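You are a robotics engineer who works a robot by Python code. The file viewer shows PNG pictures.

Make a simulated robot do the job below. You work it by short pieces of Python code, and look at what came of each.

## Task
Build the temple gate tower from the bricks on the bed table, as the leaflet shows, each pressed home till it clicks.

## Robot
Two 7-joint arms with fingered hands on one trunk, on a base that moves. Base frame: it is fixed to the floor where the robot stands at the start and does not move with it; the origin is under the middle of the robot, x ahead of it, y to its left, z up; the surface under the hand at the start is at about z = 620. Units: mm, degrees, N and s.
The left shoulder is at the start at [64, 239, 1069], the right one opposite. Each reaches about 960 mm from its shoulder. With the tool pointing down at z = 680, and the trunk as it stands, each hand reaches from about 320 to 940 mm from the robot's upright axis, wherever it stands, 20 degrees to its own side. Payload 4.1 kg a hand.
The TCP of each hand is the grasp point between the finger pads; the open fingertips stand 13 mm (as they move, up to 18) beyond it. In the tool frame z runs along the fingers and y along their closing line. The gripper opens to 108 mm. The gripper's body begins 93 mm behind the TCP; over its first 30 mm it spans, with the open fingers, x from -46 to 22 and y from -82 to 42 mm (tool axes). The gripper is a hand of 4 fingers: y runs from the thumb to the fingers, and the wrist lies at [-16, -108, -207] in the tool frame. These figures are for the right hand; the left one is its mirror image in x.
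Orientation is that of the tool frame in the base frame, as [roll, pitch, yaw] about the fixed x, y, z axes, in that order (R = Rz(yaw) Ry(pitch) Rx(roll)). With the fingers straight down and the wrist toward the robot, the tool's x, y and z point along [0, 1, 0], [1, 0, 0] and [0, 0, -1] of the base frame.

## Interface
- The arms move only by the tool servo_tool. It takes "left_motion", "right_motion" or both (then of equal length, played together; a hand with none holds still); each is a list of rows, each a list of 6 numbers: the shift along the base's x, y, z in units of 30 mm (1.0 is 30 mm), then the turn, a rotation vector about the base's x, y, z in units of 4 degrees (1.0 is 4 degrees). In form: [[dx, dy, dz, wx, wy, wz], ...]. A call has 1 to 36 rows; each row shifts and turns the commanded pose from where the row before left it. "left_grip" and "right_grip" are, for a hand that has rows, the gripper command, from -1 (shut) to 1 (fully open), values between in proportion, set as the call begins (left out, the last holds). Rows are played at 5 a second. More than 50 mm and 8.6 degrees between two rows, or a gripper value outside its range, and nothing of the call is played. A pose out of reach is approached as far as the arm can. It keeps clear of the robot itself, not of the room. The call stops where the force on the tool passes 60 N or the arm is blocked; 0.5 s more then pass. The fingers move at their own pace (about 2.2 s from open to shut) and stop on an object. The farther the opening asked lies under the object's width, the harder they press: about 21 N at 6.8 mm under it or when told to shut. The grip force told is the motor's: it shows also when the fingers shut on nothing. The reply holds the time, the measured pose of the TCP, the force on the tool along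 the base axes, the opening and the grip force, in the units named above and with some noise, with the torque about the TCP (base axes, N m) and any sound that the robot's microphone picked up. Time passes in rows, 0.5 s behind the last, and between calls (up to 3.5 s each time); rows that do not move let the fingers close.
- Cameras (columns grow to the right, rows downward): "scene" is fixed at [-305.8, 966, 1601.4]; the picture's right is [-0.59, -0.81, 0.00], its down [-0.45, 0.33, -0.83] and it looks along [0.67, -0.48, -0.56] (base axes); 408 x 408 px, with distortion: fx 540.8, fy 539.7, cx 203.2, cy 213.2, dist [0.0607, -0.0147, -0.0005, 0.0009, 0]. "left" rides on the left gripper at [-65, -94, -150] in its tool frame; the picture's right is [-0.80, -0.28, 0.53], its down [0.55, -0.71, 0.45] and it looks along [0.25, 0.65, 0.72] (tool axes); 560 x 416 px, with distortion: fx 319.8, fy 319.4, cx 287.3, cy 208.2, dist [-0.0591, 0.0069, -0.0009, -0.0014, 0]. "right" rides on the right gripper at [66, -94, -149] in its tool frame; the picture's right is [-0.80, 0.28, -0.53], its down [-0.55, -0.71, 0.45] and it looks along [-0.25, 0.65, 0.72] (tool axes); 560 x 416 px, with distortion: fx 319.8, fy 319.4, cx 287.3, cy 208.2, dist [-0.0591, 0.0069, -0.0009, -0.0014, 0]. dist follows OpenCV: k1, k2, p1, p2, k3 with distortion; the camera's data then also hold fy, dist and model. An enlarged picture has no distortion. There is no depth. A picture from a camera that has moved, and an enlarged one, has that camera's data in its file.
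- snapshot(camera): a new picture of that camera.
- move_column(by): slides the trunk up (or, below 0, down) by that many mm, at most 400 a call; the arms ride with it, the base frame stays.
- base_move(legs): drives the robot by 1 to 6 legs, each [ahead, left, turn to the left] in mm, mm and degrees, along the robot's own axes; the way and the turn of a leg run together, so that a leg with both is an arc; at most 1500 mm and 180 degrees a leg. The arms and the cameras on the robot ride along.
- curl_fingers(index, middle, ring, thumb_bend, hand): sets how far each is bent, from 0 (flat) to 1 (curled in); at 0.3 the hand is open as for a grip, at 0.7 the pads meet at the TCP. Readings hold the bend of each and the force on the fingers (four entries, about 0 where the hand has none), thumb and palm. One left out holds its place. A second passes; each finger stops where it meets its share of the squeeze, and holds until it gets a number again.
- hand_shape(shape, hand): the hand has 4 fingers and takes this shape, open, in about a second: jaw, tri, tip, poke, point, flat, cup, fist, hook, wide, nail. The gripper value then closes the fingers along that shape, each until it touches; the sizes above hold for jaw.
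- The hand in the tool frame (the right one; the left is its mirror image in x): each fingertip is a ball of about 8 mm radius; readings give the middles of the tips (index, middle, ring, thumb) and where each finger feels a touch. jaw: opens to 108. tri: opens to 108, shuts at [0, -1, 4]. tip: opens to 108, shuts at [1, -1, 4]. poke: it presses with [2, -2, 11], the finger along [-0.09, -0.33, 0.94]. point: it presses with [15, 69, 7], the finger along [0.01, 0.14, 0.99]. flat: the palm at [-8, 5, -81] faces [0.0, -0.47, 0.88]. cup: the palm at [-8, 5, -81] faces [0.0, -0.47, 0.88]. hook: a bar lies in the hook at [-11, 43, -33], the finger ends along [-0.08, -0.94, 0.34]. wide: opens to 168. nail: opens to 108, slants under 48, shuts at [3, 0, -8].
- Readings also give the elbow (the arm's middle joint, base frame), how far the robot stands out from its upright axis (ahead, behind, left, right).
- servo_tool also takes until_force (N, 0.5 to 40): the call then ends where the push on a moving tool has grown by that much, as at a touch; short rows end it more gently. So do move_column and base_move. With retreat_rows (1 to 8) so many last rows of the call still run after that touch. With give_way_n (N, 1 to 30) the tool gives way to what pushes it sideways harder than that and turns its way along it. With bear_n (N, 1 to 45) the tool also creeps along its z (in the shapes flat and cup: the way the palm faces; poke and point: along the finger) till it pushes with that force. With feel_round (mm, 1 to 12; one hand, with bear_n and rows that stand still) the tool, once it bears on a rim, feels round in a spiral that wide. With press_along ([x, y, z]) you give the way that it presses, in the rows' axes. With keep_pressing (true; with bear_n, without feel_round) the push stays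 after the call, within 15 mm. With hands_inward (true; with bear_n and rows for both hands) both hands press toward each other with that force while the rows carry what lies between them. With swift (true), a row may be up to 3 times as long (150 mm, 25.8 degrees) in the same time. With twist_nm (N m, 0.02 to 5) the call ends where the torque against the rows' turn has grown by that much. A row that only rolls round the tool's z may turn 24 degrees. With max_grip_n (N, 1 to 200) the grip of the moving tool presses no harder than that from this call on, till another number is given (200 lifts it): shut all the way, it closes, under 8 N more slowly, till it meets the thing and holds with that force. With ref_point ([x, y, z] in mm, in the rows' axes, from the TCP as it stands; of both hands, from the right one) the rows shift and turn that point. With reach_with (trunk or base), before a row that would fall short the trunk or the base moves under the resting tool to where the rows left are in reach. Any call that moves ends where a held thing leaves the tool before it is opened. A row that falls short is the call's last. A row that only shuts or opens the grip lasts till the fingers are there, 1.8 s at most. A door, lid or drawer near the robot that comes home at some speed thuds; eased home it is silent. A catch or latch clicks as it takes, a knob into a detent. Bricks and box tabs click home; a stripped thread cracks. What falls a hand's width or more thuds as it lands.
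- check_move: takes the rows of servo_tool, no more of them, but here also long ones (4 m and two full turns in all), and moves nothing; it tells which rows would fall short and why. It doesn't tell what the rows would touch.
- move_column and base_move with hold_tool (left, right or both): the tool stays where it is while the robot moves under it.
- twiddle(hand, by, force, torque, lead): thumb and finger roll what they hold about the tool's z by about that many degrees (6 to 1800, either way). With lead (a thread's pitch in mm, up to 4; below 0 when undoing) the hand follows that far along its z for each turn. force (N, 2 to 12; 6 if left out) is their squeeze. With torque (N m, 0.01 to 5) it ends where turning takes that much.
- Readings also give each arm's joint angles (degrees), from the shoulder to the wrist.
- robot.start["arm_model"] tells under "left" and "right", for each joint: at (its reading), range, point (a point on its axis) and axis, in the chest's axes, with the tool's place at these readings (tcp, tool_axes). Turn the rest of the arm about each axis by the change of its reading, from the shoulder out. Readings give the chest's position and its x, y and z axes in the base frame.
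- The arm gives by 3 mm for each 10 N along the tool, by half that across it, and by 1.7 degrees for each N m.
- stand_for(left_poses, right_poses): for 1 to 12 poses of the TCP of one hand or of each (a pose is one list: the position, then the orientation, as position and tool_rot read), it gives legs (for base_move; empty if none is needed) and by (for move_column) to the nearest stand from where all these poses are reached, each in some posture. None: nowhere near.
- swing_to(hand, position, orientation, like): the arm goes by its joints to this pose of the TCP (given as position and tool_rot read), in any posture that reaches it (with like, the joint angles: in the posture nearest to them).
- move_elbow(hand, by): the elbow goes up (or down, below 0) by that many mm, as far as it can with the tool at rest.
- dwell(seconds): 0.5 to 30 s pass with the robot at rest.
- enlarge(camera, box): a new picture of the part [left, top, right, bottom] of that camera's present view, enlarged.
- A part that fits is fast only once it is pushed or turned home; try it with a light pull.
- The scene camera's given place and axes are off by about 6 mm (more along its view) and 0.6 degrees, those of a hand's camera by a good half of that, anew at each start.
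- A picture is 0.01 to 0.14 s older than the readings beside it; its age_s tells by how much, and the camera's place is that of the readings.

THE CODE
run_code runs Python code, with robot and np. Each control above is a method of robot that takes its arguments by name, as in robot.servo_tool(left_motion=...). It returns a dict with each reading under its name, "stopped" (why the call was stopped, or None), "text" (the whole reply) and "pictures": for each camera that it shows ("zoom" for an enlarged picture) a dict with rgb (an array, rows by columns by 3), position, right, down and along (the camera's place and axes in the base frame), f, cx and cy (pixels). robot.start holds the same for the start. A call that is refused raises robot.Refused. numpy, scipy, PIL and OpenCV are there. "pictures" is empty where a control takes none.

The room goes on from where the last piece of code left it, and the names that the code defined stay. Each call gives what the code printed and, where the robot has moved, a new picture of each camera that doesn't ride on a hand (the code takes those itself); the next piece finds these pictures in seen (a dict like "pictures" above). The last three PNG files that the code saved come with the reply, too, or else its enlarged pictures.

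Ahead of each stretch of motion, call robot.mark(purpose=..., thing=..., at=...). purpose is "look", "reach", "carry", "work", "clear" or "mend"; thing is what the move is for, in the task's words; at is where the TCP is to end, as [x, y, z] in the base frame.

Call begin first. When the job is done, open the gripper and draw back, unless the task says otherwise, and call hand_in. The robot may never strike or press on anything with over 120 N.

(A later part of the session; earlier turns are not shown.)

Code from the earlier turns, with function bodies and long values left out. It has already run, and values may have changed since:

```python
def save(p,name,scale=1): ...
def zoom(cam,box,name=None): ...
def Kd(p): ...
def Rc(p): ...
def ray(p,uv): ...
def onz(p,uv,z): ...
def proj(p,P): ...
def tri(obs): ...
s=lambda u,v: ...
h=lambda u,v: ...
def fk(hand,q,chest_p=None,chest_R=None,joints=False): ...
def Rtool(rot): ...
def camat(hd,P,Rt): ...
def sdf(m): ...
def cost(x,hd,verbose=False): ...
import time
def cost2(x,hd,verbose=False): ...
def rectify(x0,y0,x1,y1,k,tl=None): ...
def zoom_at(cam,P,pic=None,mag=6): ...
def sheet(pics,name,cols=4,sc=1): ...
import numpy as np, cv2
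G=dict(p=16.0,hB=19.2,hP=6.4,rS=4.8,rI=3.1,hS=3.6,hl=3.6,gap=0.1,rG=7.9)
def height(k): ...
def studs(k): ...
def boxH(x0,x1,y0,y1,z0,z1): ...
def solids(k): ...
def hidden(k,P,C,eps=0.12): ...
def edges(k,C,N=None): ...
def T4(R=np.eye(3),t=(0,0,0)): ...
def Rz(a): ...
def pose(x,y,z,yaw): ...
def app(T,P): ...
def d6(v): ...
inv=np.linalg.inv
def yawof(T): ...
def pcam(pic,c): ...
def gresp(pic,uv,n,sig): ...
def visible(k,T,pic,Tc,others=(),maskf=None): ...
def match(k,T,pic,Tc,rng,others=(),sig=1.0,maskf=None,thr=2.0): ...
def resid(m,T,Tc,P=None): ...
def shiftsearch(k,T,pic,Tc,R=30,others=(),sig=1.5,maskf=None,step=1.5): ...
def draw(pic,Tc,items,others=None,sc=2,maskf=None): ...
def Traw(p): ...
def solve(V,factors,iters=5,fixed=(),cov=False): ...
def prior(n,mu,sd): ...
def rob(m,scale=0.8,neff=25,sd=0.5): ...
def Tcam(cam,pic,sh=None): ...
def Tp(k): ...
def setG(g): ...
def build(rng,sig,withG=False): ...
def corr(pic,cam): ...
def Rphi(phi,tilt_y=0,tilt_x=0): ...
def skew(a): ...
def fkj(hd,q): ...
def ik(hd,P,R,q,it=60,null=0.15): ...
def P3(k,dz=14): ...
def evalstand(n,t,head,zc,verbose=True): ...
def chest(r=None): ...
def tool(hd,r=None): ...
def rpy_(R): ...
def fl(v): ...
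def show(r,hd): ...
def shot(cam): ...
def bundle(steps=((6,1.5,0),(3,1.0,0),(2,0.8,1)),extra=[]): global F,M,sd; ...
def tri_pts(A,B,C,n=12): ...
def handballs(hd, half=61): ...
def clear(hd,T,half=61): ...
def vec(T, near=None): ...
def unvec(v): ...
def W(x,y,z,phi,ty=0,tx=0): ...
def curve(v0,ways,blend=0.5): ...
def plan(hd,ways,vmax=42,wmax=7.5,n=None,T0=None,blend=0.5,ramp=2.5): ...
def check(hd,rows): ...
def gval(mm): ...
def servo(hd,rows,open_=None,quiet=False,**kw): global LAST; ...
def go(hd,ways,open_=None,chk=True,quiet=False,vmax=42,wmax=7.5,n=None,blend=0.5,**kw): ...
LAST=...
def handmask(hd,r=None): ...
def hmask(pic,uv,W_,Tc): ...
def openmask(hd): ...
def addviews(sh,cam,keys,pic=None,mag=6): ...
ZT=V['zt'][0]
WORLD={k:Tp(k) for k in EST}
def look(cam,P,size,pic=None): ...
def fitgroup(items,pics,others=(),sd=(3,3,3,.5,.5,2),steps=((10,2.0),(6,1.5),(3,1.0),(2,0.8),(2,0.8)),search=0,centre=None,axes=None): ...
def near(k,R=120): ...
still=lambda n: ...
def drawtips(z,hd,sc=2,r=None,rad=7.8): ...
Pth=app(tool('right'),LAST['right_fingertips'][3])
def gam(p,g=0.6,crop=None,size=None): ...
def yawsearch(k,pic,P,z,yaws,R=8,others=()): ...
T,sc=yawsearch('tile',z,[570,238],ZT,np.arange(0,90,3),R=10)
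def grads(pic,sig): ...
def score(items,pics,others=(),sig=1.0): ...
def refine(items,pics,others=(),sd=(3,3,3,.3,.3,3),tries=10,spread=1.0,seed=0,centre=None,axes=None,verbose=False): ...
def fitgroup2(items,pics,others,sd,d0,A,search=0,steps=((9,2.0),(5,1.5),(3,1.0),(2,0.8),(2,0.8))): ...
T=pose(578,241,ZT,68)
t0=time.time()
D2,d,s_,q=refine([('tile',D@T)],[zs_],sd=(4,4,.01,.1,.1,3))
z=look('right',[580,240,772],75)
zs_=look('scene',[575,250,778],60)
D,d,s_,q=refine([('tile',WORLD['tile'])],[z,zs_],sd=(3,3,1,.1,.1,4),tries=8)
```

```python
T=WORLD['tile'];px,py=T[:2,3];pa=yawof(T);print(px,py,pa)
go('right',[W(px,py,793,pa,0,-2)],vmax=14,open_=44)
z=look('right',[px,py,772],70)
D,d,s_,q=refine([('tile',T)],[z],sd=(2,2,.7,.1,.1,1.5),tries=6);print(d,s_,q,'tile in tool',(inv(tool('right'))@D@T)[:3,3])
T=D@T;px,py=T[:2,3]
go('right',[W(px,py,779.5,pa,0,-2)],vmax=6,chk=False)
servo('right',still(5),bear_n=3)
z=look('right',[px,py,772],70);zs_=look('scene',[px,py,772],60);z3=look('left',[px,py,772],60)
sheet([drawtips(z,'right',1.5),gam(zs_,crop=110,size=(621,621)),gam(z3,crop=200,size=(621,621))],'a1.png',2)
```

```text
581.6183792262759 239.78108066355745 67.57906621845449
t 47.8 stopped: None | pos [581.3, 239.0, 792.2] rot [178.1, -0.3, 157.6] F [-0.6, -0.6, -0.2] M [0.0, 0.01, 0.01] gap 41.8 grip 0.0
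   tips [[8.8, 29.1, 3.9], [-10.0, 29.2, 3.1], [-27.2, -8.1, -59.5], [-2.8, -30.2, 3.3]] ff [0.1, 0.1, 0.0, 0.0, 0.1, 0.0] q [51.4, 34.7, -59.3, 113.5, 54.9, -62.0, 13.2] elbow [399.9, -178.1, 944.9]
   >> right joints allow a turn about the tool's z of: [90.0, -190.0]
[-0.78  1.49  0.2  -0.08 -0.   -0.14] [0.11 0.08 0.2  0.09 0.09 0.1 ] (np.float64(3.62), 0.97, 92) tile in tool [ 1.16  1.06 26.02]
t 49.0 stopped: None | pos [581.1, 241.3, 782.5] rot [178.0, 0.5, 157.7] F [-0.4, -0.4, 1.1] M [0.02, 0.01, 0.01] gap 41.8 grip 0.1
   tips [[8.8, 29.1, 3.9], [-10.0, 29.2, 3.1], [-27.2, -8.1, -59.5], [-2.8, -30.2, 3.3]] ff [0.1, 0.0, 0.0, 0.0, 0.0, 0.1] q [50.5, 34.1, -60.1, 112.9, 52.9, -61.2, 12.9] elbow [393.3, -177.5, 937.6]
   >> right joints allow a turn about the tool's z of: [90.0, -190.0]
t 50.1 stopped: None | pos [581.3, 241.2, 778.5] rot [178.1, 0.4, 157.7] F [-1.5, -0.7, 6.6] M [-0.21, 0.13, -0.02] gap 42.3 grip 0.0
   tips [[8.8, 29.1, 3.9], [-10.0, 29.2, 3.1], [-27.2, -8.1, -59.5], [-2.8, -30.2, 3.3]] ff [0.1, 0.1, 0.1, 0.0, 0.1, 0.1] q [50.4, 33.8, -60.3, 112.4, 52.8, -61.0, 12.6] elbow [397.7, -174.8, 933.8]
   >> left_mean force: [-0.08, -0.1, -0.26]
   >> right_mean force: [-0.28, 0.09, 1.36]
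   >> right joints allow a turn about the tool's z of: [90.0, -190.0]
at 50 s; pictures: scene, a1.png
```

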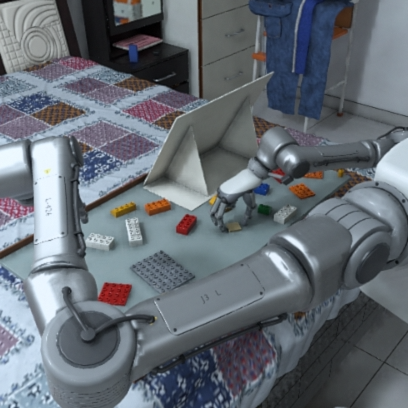

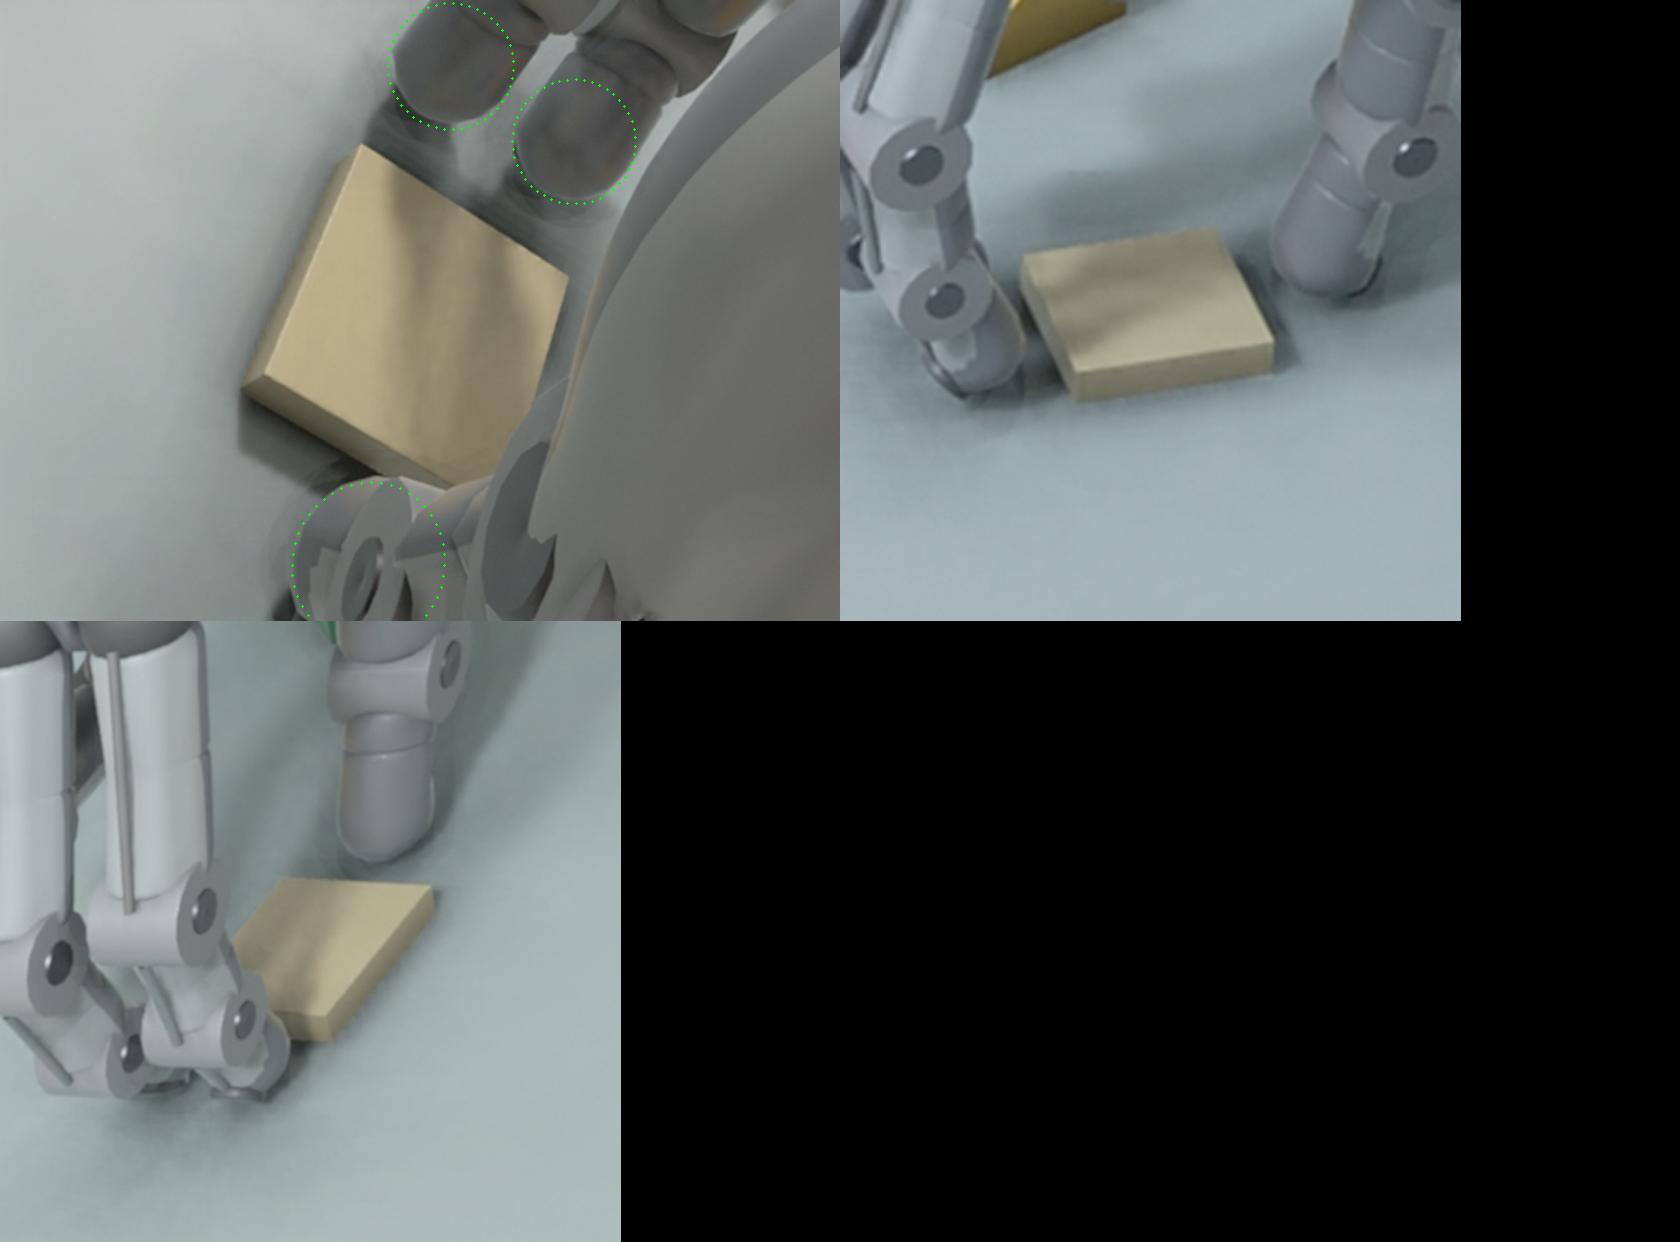

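```python
v=vec(tool('right'));v[5]=-0.8;v[2]-=0.3;v[:2]+=Rz(pa)[:2,0]*-0.8
rows,_=plan('right',[v],n=2)
servo('right',rows+still(3),bear_n=3)
servo('right',still(5),open_=28,bear_n=3,max_grip_n=6)
z=look('right',[px,py,772],70);zs_=look('scene',[px,py,772],60);z3=look('left',[px,py,772],60)
D,d,s_,q=refine([('tile',T)],[z],sd=(2,2,.7,1,1,1.5),tries=6);print(d,s_,q,'tile in tool',(inv(tool('right'))@D@T)[:3,3])
sheet([drawtips(z,'right',1.5),gam(zs_,crop=90,size=(621,621)),gam(z3,crop=200,size=(621,621))],'a1.png',2)
```

```text
t 51.3 stopped: None | pos [580.2, 240.0, 777.5] rot [179.4, 0.2, 157.6] F [-1.0, -0.5, 4.9] M [-0.19, 0.12, 0.0] gap 42.3 grip 0.1
   tips [[8.8, 29.1, 3.9], [-10.0, 29.2, 3.1], [-27.2, -8.1, -59.5], [-2.8, -30.2, 3.3]] ff [0.0, 0.0, 0.1, 0.0, 0.0, 0.2] q [51.0, 33.7, -60.6, 112.2, 53.5, -62.1, 12.9] elbow [396.3, -174.2, 940.2]
   >> left_mean force: [0.18, -0.56, -0.09]
   >> right_mean force: [-0.14, 0.1, 2.68]
   >> right joints allow a turn about the tool's z of: [90.0, -190.0]
t 53.6 stopped: None | pos [580.6, 240.0, 777.6] rot [179.2, 0.2, 157.7] F [-0.7, 0.0, 1.2] M [-0.03, 0.02, 0.01] gap 25.8 grip 0.3
   tips [[9.0, 21.1, 4.5], [-9.6, 21.2, 4.4], [-27.3, -7.1, -62.1], [-0.4, -21.5, 3.9]] ff [0.0, 0.2, 0.0, 0.0, 0.1, 0.0] q [51.0, 33.8, -60.5, 112.2, 53.4, -61.9, 12.8] elbow [398.5, -173.1, 937.8]
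   >> left_mean force: [0.01, -0.15, -0.26]
   >> right_mean force: [-0.08, -0.14, 2.81]
   >> right joints allow a turn about the tool's z of: [90.0, -190.0]
[ 0.58 -0.97  0.33 -0.59  0.03  0.68] [0.31 0.27 0.59 0.4  0.34 0.14] (np.float64(3.36), 1.0, 49) tile in tool [-0.6   0.43 11.05]
at 54 s; pictures: scene, a1.png
```

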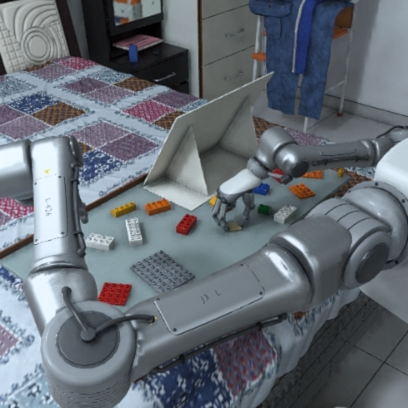

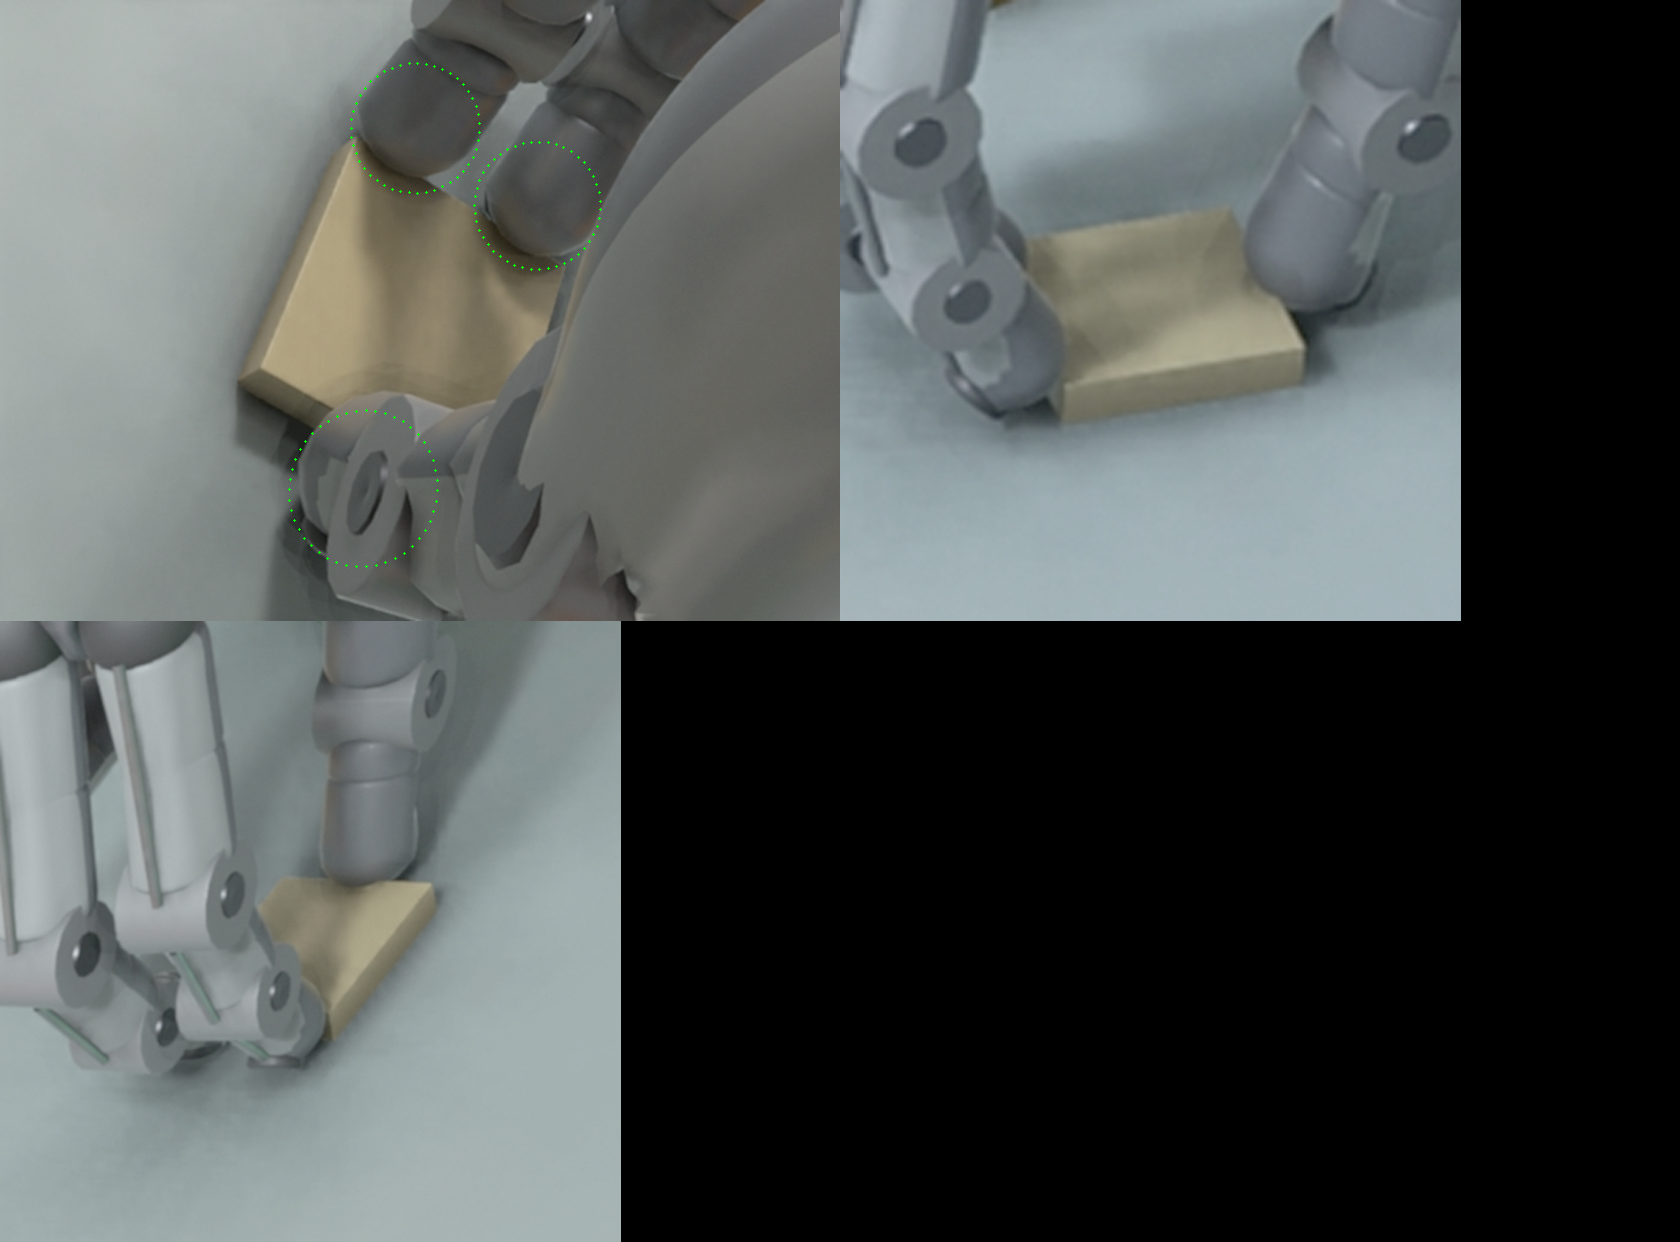

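```python
Trel=inv(tool('right'))@D@T
v=vec(tool('right'));v[2]+=14
go('right',[v],vmax=6,chk=False)
Th=tool('right')@Trel
z=look('right',Th[:3,3],70);zs_=look('scene',Th[:3,3],60);z3=look('left',Th[:3,3],60)
D,d,s_,q=refine([('tile',Th)],[z],sd=(2,2,2,3,3,3),tries=6);print(d,s_,q)
sheet([draw(z,z['Tc'],[('tile',D@Th)],sc=1.5,maskf=hmask),gam(zs_,crop=90,size=(621,621)),gam(z3,crop=200,size=(621,621))],'a1.png',2)
```

```text
t 54.8 stopped: stopped in row 5 (right hand): the held thing left the tool; the commanded pose is now the measured one | pos [580.1, 241.1, 785.5] rot [179.2, 0.2, 157.7] F [0.7, -0.4, -0.4] M [0.01, -0.02, 0.0] gap 26.8 grip 0.0
   tips [[8.9, 22.2, 4.4], [-9.9, 21.8, 4.8], [-26.7, -6.7, -59.8], [-0.8, -21.5, 3.6]] ff [0.0, 0.0, 0.0, 0.0, 0.0, 0.1] q [51.5, 34.0, -60.1, 112.8, 54.0, -62.6, 13.3] elbow [397.3, -175.3, 944.2]
   >> right joints allow a turn about the tool's z of: [90.0, -190.0]
   >> stopped in row 5 (right hand): the held thing left the tool; the commanded pose is now the measured one
[ 0.25  0.81 -7.95  1.29  0.28  0.47] [0.3  0.29 0.46 1.26 0.62 0.46] (np.float64(2.45), 0.69, 65)
at 55 s; pictures: scene, a1.png
```

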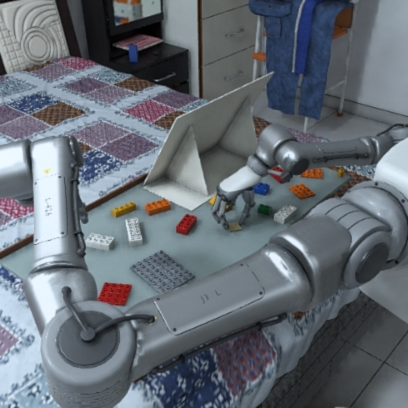

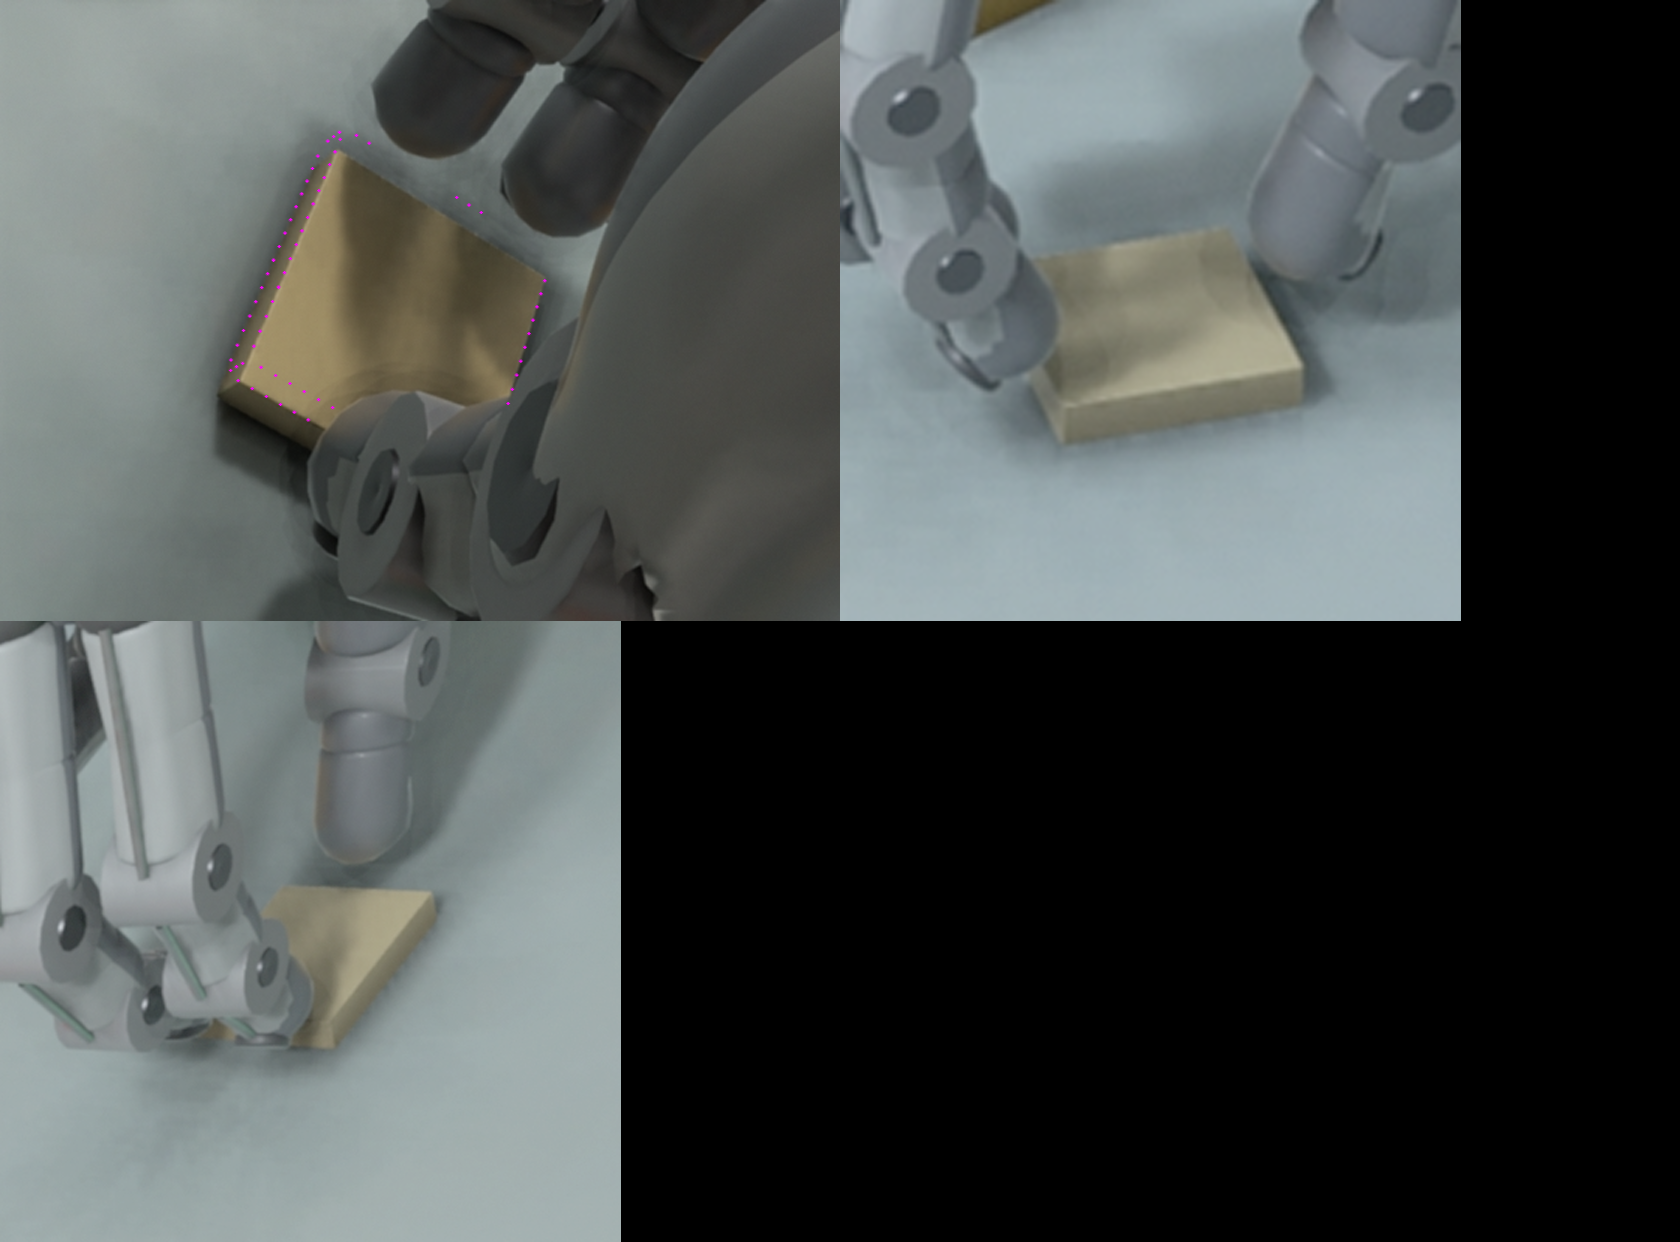

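```python
go('right',[W(px,py,800,pa,0,0)],vmax=10,chk=False,quiet=True)
LAST=robot.hand_shape(shape='nail',hand='right');show(LAST,'right')
servo('right',still(1),open_=42)
z=look('right',[px,py,778],85);zs_=look('scene',[px,py,782],60);z3=look('left',[px,py,782],60)
D,d,s_,q=refine([('tile',T)],[z,zs_],sd=(2,2,.7,.1,.1,1.5),tries=6);print(d,s_,q);T=D@T;WORLD['tile']=T
sheet([drawtips(z,'right',1.5),gam(zs_,crop=120,size=(621,621)),gam(z3,crop=200,size=(621,621))],'a1.png',2)
```

```text
t 56.8 stopped: None | pos [581.0, 240.0, 800.9] rot [179.7, 0.2, 157.7] F [0.4, -0.1, 0.2] M [0.01, 0.02, 0.01] gap 105.1 grip 0.2
   tips [[1.6, 58.1, 4.3], [-10.2, -4.6, -47.3], [-26.7, -6.7, -59.8], [-6.9, -59.6, 2.1]] ff [0.0, 0.0, 0.0, 0.1, 0.0, 0.0] q [53.1, 34.2, -59.4, 113.4, 55.7, -64.2, 14.0] elbow [405.7, -173.7, 950.8]
t 58.9 stopped: None | pos [581.0, 240.0, 800.9] rot [179.7, 0.2, 157.7] F [1.4, 0.2, 0.2] M [-0.01, 0.01, 0.01] gap 42.1 grip 0.1
   tips [[0.6, 28.8, -8.3], [-9.3, -3.8, -50.9], [-27.2, -8.4, -60.1], [-0.2, -29.8, -8.6]] ff [0.0, 0.0, 0.1, 0.0, 0.0, 0.1] q [53.1, 34.2, -59.4, 113.4, 55.7, -64.2, 14.0] elbow [405.7, -173.7, 950.8]
   >> left_mean force: [-0.01, 0.09, -0.03]
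   >> right_mean force: [0.11, 0.09, 0.08]
   >> right joints allow a turn about the tool's z of: [140.0, -190.0]
[-0.28 -1.02 -0.1   0.01 -0.02  0.93] [0.04 0.03 0.07 0.09 0.09 0.11] (np.float64(3.77), 0.68, 189)
at 59 s; pictures: scene, a1.png
```

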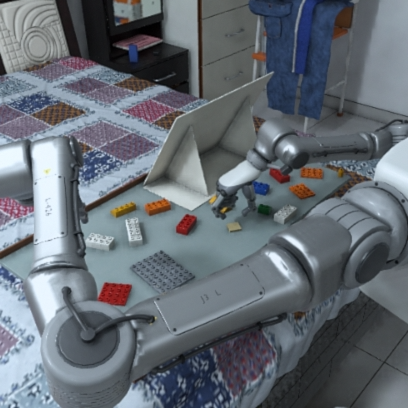

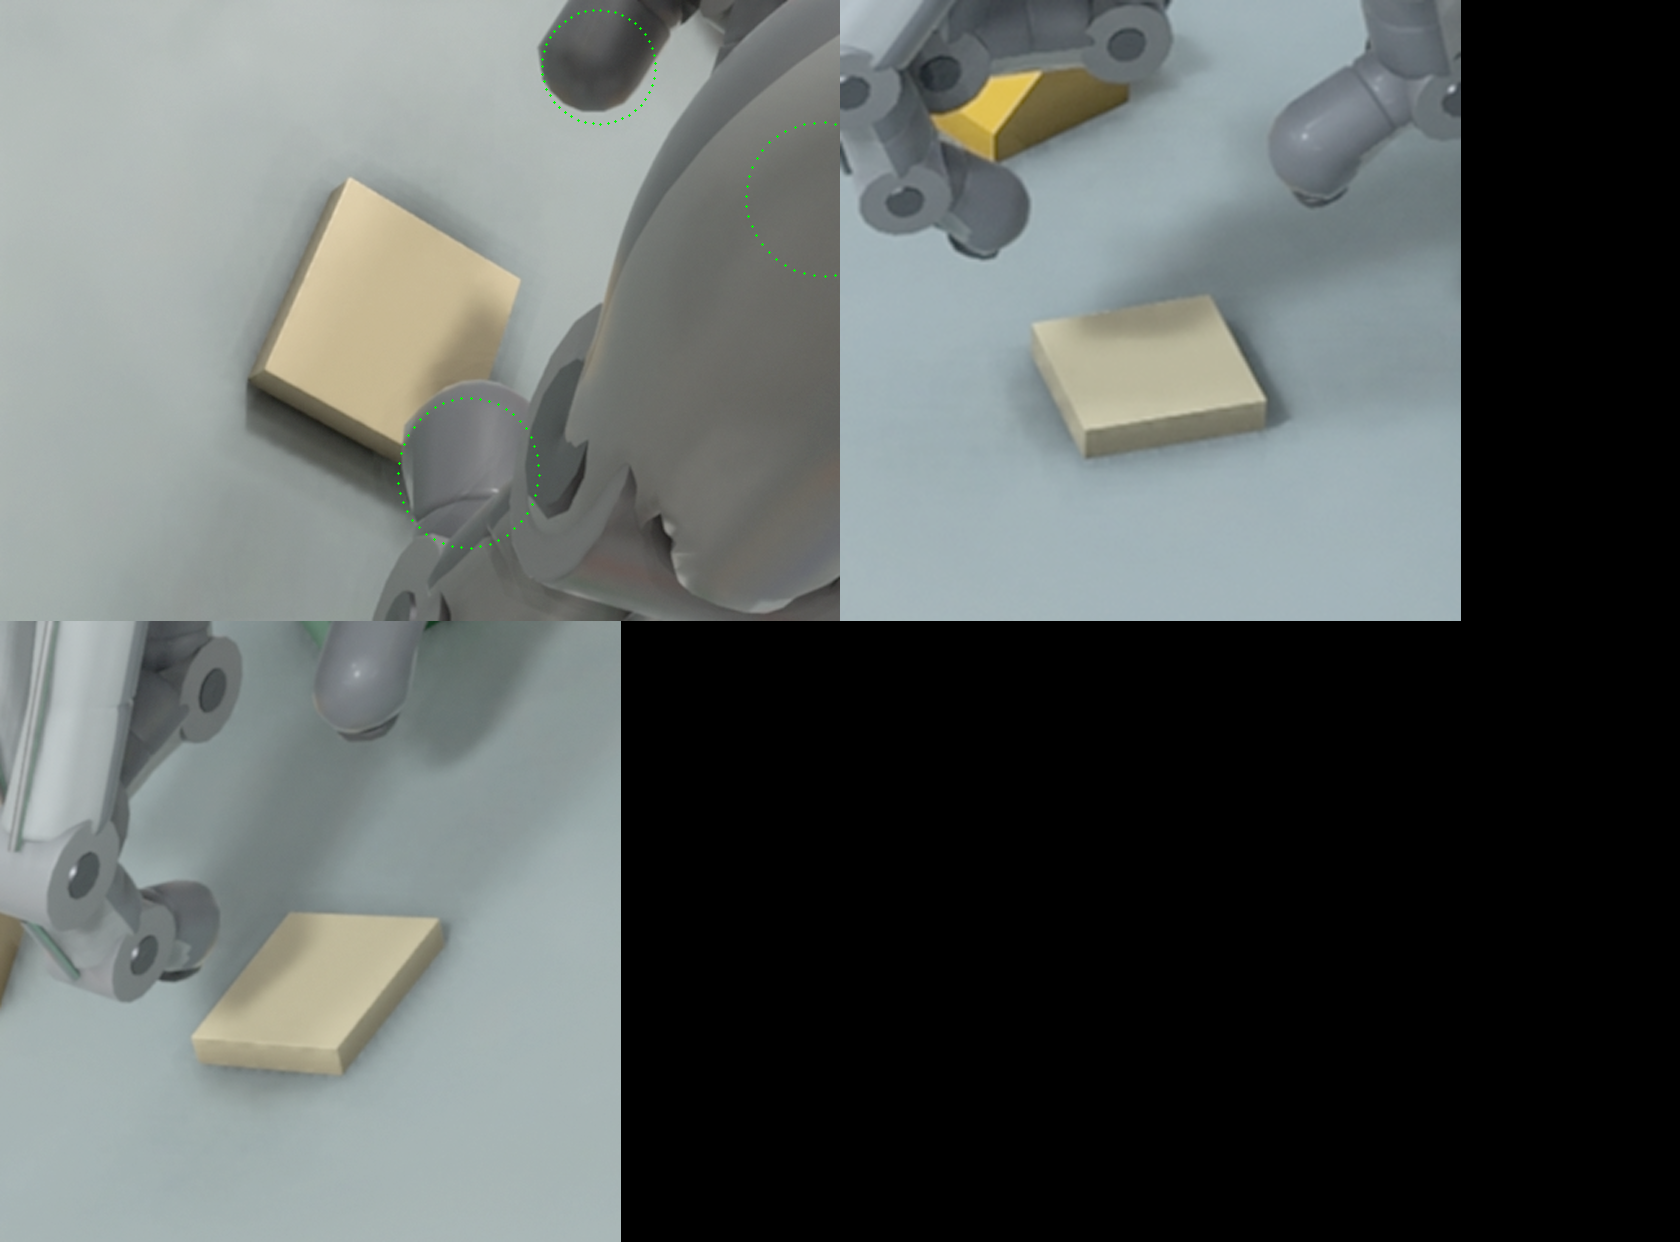

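```python
TIPOFF={'right':np.array([-1.2,-0.8,1.5]),'left':np.zeros(3)}
pa=yawof(T);Pg=T[:3,3]+Rphi(pa)@TIPOFF['right']*[1,1,0]
go('right',[W(Pg[0],Pg[1],769,pa,0,0)],vmax=10,chk=False)
servo('right',still(6),bear_n=3)
z=look('right',[px,py,772],85);zs_=look('scene',[px,py,772],60)
sheet([drawtips(z,'right',1.5),gam(zs_,crop=100,size=(621,621))],'a1.png',2)
D,d,s_,q=refine([('tile',T)],[z],sd=(2,2,1.5,.1,.1,1.5),tries=6);print(d,s_,q,'tile in tool',(inv(tool('right'))@D@T)[:3,3])
```

```text
t 60.3 stopped: None | pos [582.2, 241.6, 767.8] rot [-179.6, -0.2, 158.3] F [0.3, 0.6, -1.2] M [-0.03, 0.01, 0.01] gap 42.1 grip 0.0
   tips [[0.6, 28.8, -8.3], [-9.3, -3.8, -50.9], [-27.2, -8.4, -60.1], [-0.2, -29.8, -8.6]] ff [0.0, 0.1, 0.1, 0.0, 0.0, 0.1] q [51.2, 33.2, -61.2, 110.7, 54.3, -62.0, 11.7] elbow [398.4, -171.8, 938.0]
   >> right joints allow a turn about the tool's z of: [90.0, -190.0]
t 61.7 stopped: None | pos [581.2, 240.2, 764.8] rot [-179.8, -0.2, 158.3] F [0.6, 0.4, 2.6] M [-0.02, 0.06, 0.0] gap 42.5 grip 0.0
   tips [[0.3, 28.3, -8.5], [-9.3, -3.8, -50.9], [-27.2, -8.4, -60.1], [-0.2, -29.8, -8.6]] ff [0.1, 0.0, 0.0, 0.0, 0.0, 0.0] q [50.8, 33.2, -61.3, 110.5, 54.0, -61.6, 11.5] elbow [395.4, -172.9, 935.2]
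   >> left_mean force: [-0.06, -0.1, 0.01]
   >> right_mean force: [0.14, 0.13, 1.78]
   >> right joints allow a turn about the tool's z of: [100.0, -190.0]
[ 0.63 -1.19  0.76 -0.02 -0.03  0.01] [0.16 0.13 0.29 0.1  0.1  0.12] (np.float64(3.85), 0.95, 77) tile in tool [-0.4  -1.07 -2.1 ]
at 62 s; pictures: scene, a1.png
```

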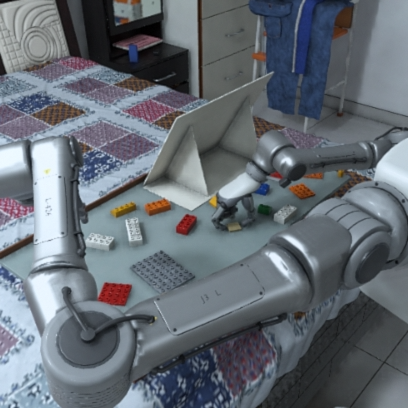

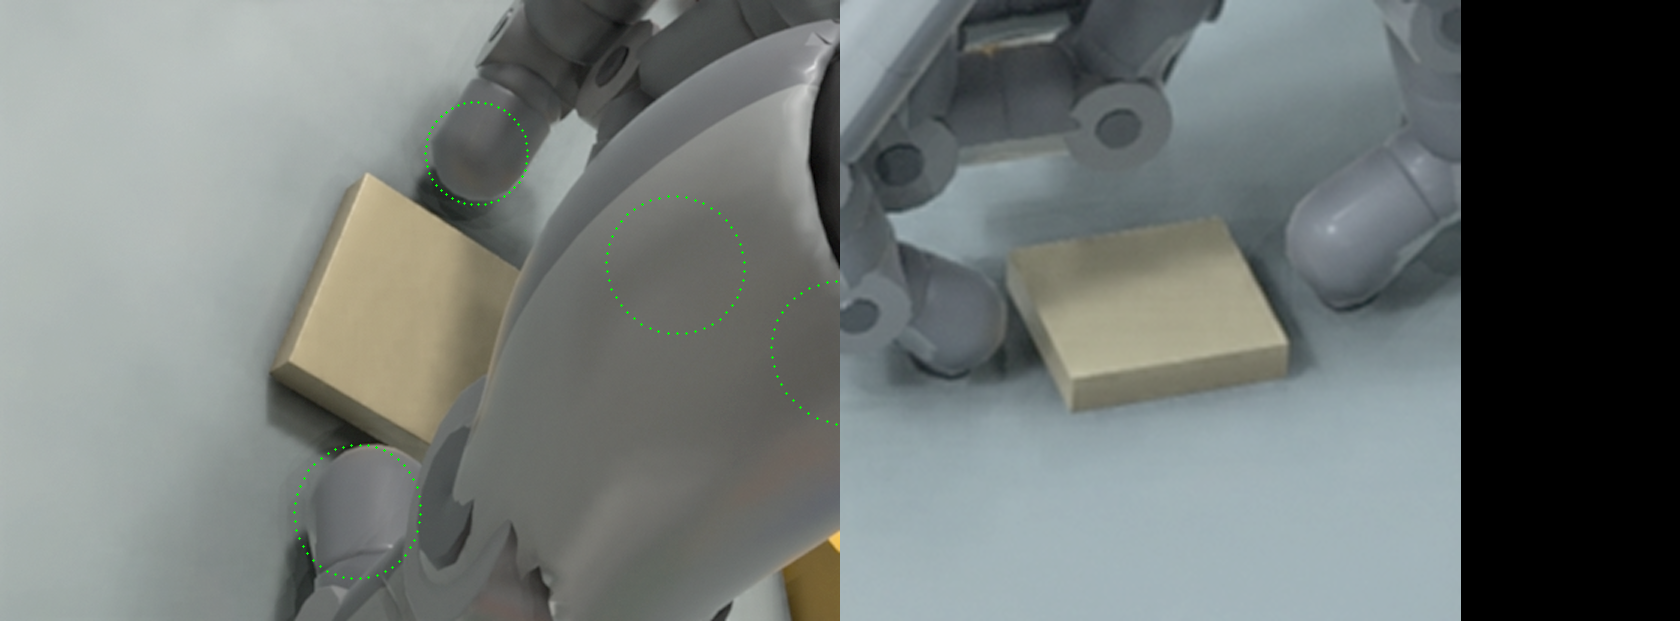

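```python
servo('right',still(5),open_=16,bear_n=3,max_grip_n=5)
z=look('right',[px,py,772],70);zs_=look('scene',[px,py,772],60);z3=look('left',[px,py,772],60)
D,d,s_,q=refine([('tile',T)],[z,zs_],sd=(2,2,1.5,2,2,3),tries=6);print(d,s_,q,'tile in tool',(inv(tool('right'))@D@T)[:3,3])
sheet([drawtips(z,'right',1.5),gam(zs_,crop=80,size=(621,621)),gam(z3,crop=150,size=(621,621))],'a1.png',2)
```

```text
t 63.2 stopped: None | pos [581.1, 240.1, 765.2] rot [-179.6, -0.3, 158.4] F [0.1, 0.8, 1.5] M [-0.04, 0.06, 0.02] gap 19.0 grip 4.9
   tips [[2.7, 14.7, -9.0], [-9.2, -4.4, -59.9], [-27.3, -6.7, -66.9], [1.8, -14.3, -11.0]] ff [0.1, 0.0, 0.0, 0.1, 0.0, 0.1] q [51.0, 33.1, -61.3, 110.4, 54.3, -61.8, 11.4] elbow [399.8, -170.0, 936.9]
   >> left_mean force: [-0.13, -0.08, -0.05]
   >> right_mean force: [0.96, 0.36, 3.99]
   >> right joints allow a turn about the tool's z of: [100.0, -190.0]
[-0.77 -3.78  0.77 -0.44 -0.51 -1.23] [0.04 0.04 0.06 0.19 0.17 0.1 ] (np.float64(2.83), 0.77, 158) tile in tool [-0.1  -3.87 -1.68]
at 63 s; pictures: scene, a1.png
```

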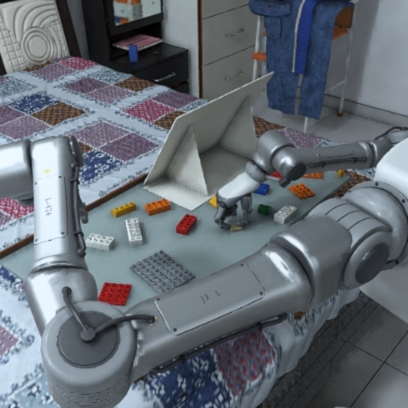

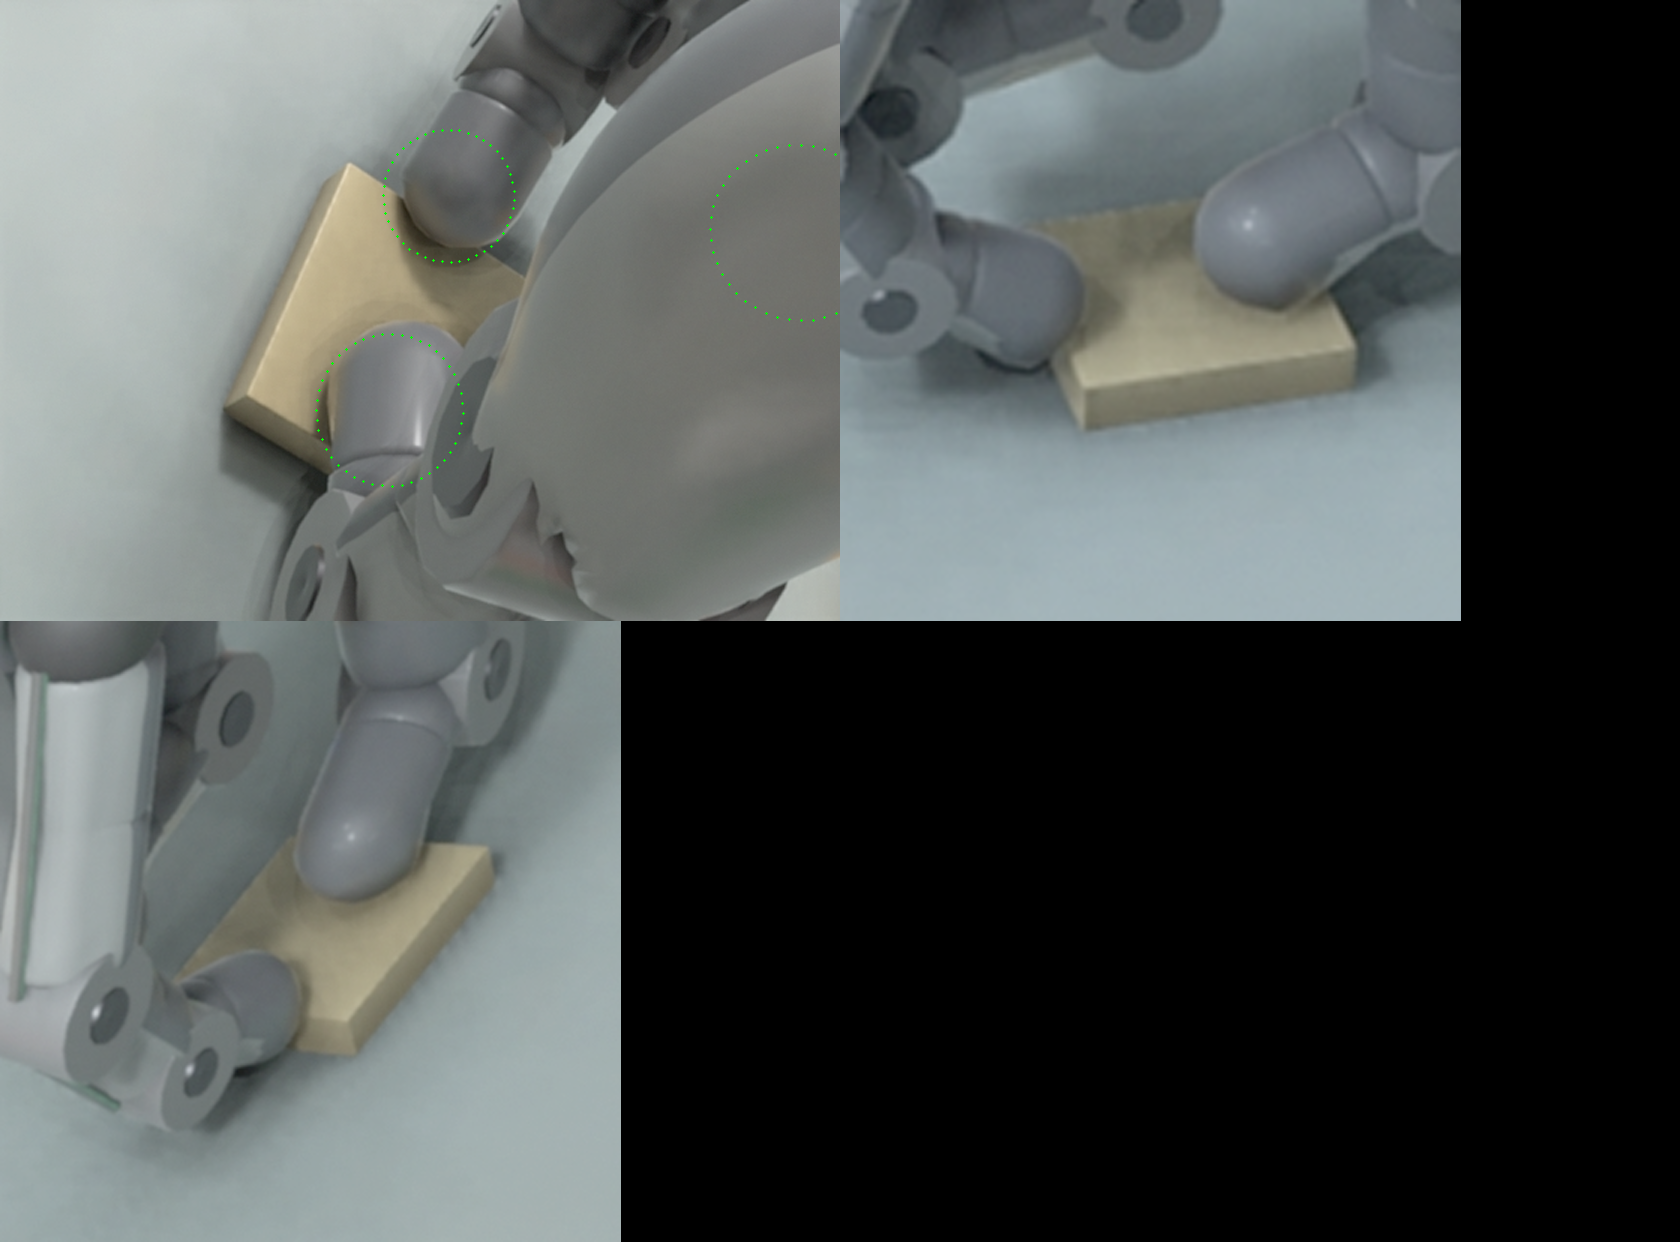

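```python
G.update(hB=19.2,hP=6.4,hl=7.0)
for k in WORLD: WORLD[k]=T4(t=(0,0,-0.6))@WORLD[k]
ZB=ZT-0.6
Trel=inv(tool('right'))@T4(t=(0,0,-0.6))@D@T
robot.mark(purpose='carry',thing='tan tile',at=[541,520,777])
v=vec(tool('right'));v[2]+=24
go('right',[v],vmax=8,chk=False)
Th=tool('right')@Trel
z=look('right',Th[:3,3],70);zs_=look('scene',Th[:3,3],60);z3=look('left',Th[:3,3],60)
D,d,s_,q=refine([('tile',Th)],[z,zs_],sd=(2,2,2,4,4,3),tries=10);print(d,s_,q)
sheet([draw(z,z['Tc'],[('tile',D@Th)],sc=1.5,maskf=hmask),gam(zs_,crop=90,size=(621,621)),gam(z3,crop=200,size=(621,621))],'a1.png',2)
```

```text
t 64.6 stopped: stopped in row 5 (right hand): the held thing left the tool; the commanded pose is now the measured one | pos [581.5, 240.4, 776.2] rot [-179.6, -0.1, 158.3] F [-0.2, 0.2, 0.2] M [0.01, 0.0, 0.02] gap 15.8 grip 0.1
   tips [[2.2, 15.4, -7.2], [-10.3, -4.7, -51.6], [-26.7, -6.7, -60.3], [1.0, -16.8, -7.9]] ff [0.1, 0.0, 0.0, 0.0, 0.5, 0.0] q [51.7, 33.5, -60.7, 111.2, 54.9, -62.6, 11.9] elbow [400.5, -172.0, 941.5]
   >> right_touch: [-, -, -, [0.0, -18.3, -0.7]]
   >> right joints allow a turn about the tool's z of: [90.0, -190.0]
   >> stopped in row 5 (right hand): the held thing left the tool; the commanded pose is now the measured one
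[-4.97 -6.87  2.24 -7.98  3.6  -4.82] [0.08 0.07 0.12 0.58 0.4  0.17] (np.float64(2.06), 0.44, 166)
at 65 s; pictures: scene, a1.png
```

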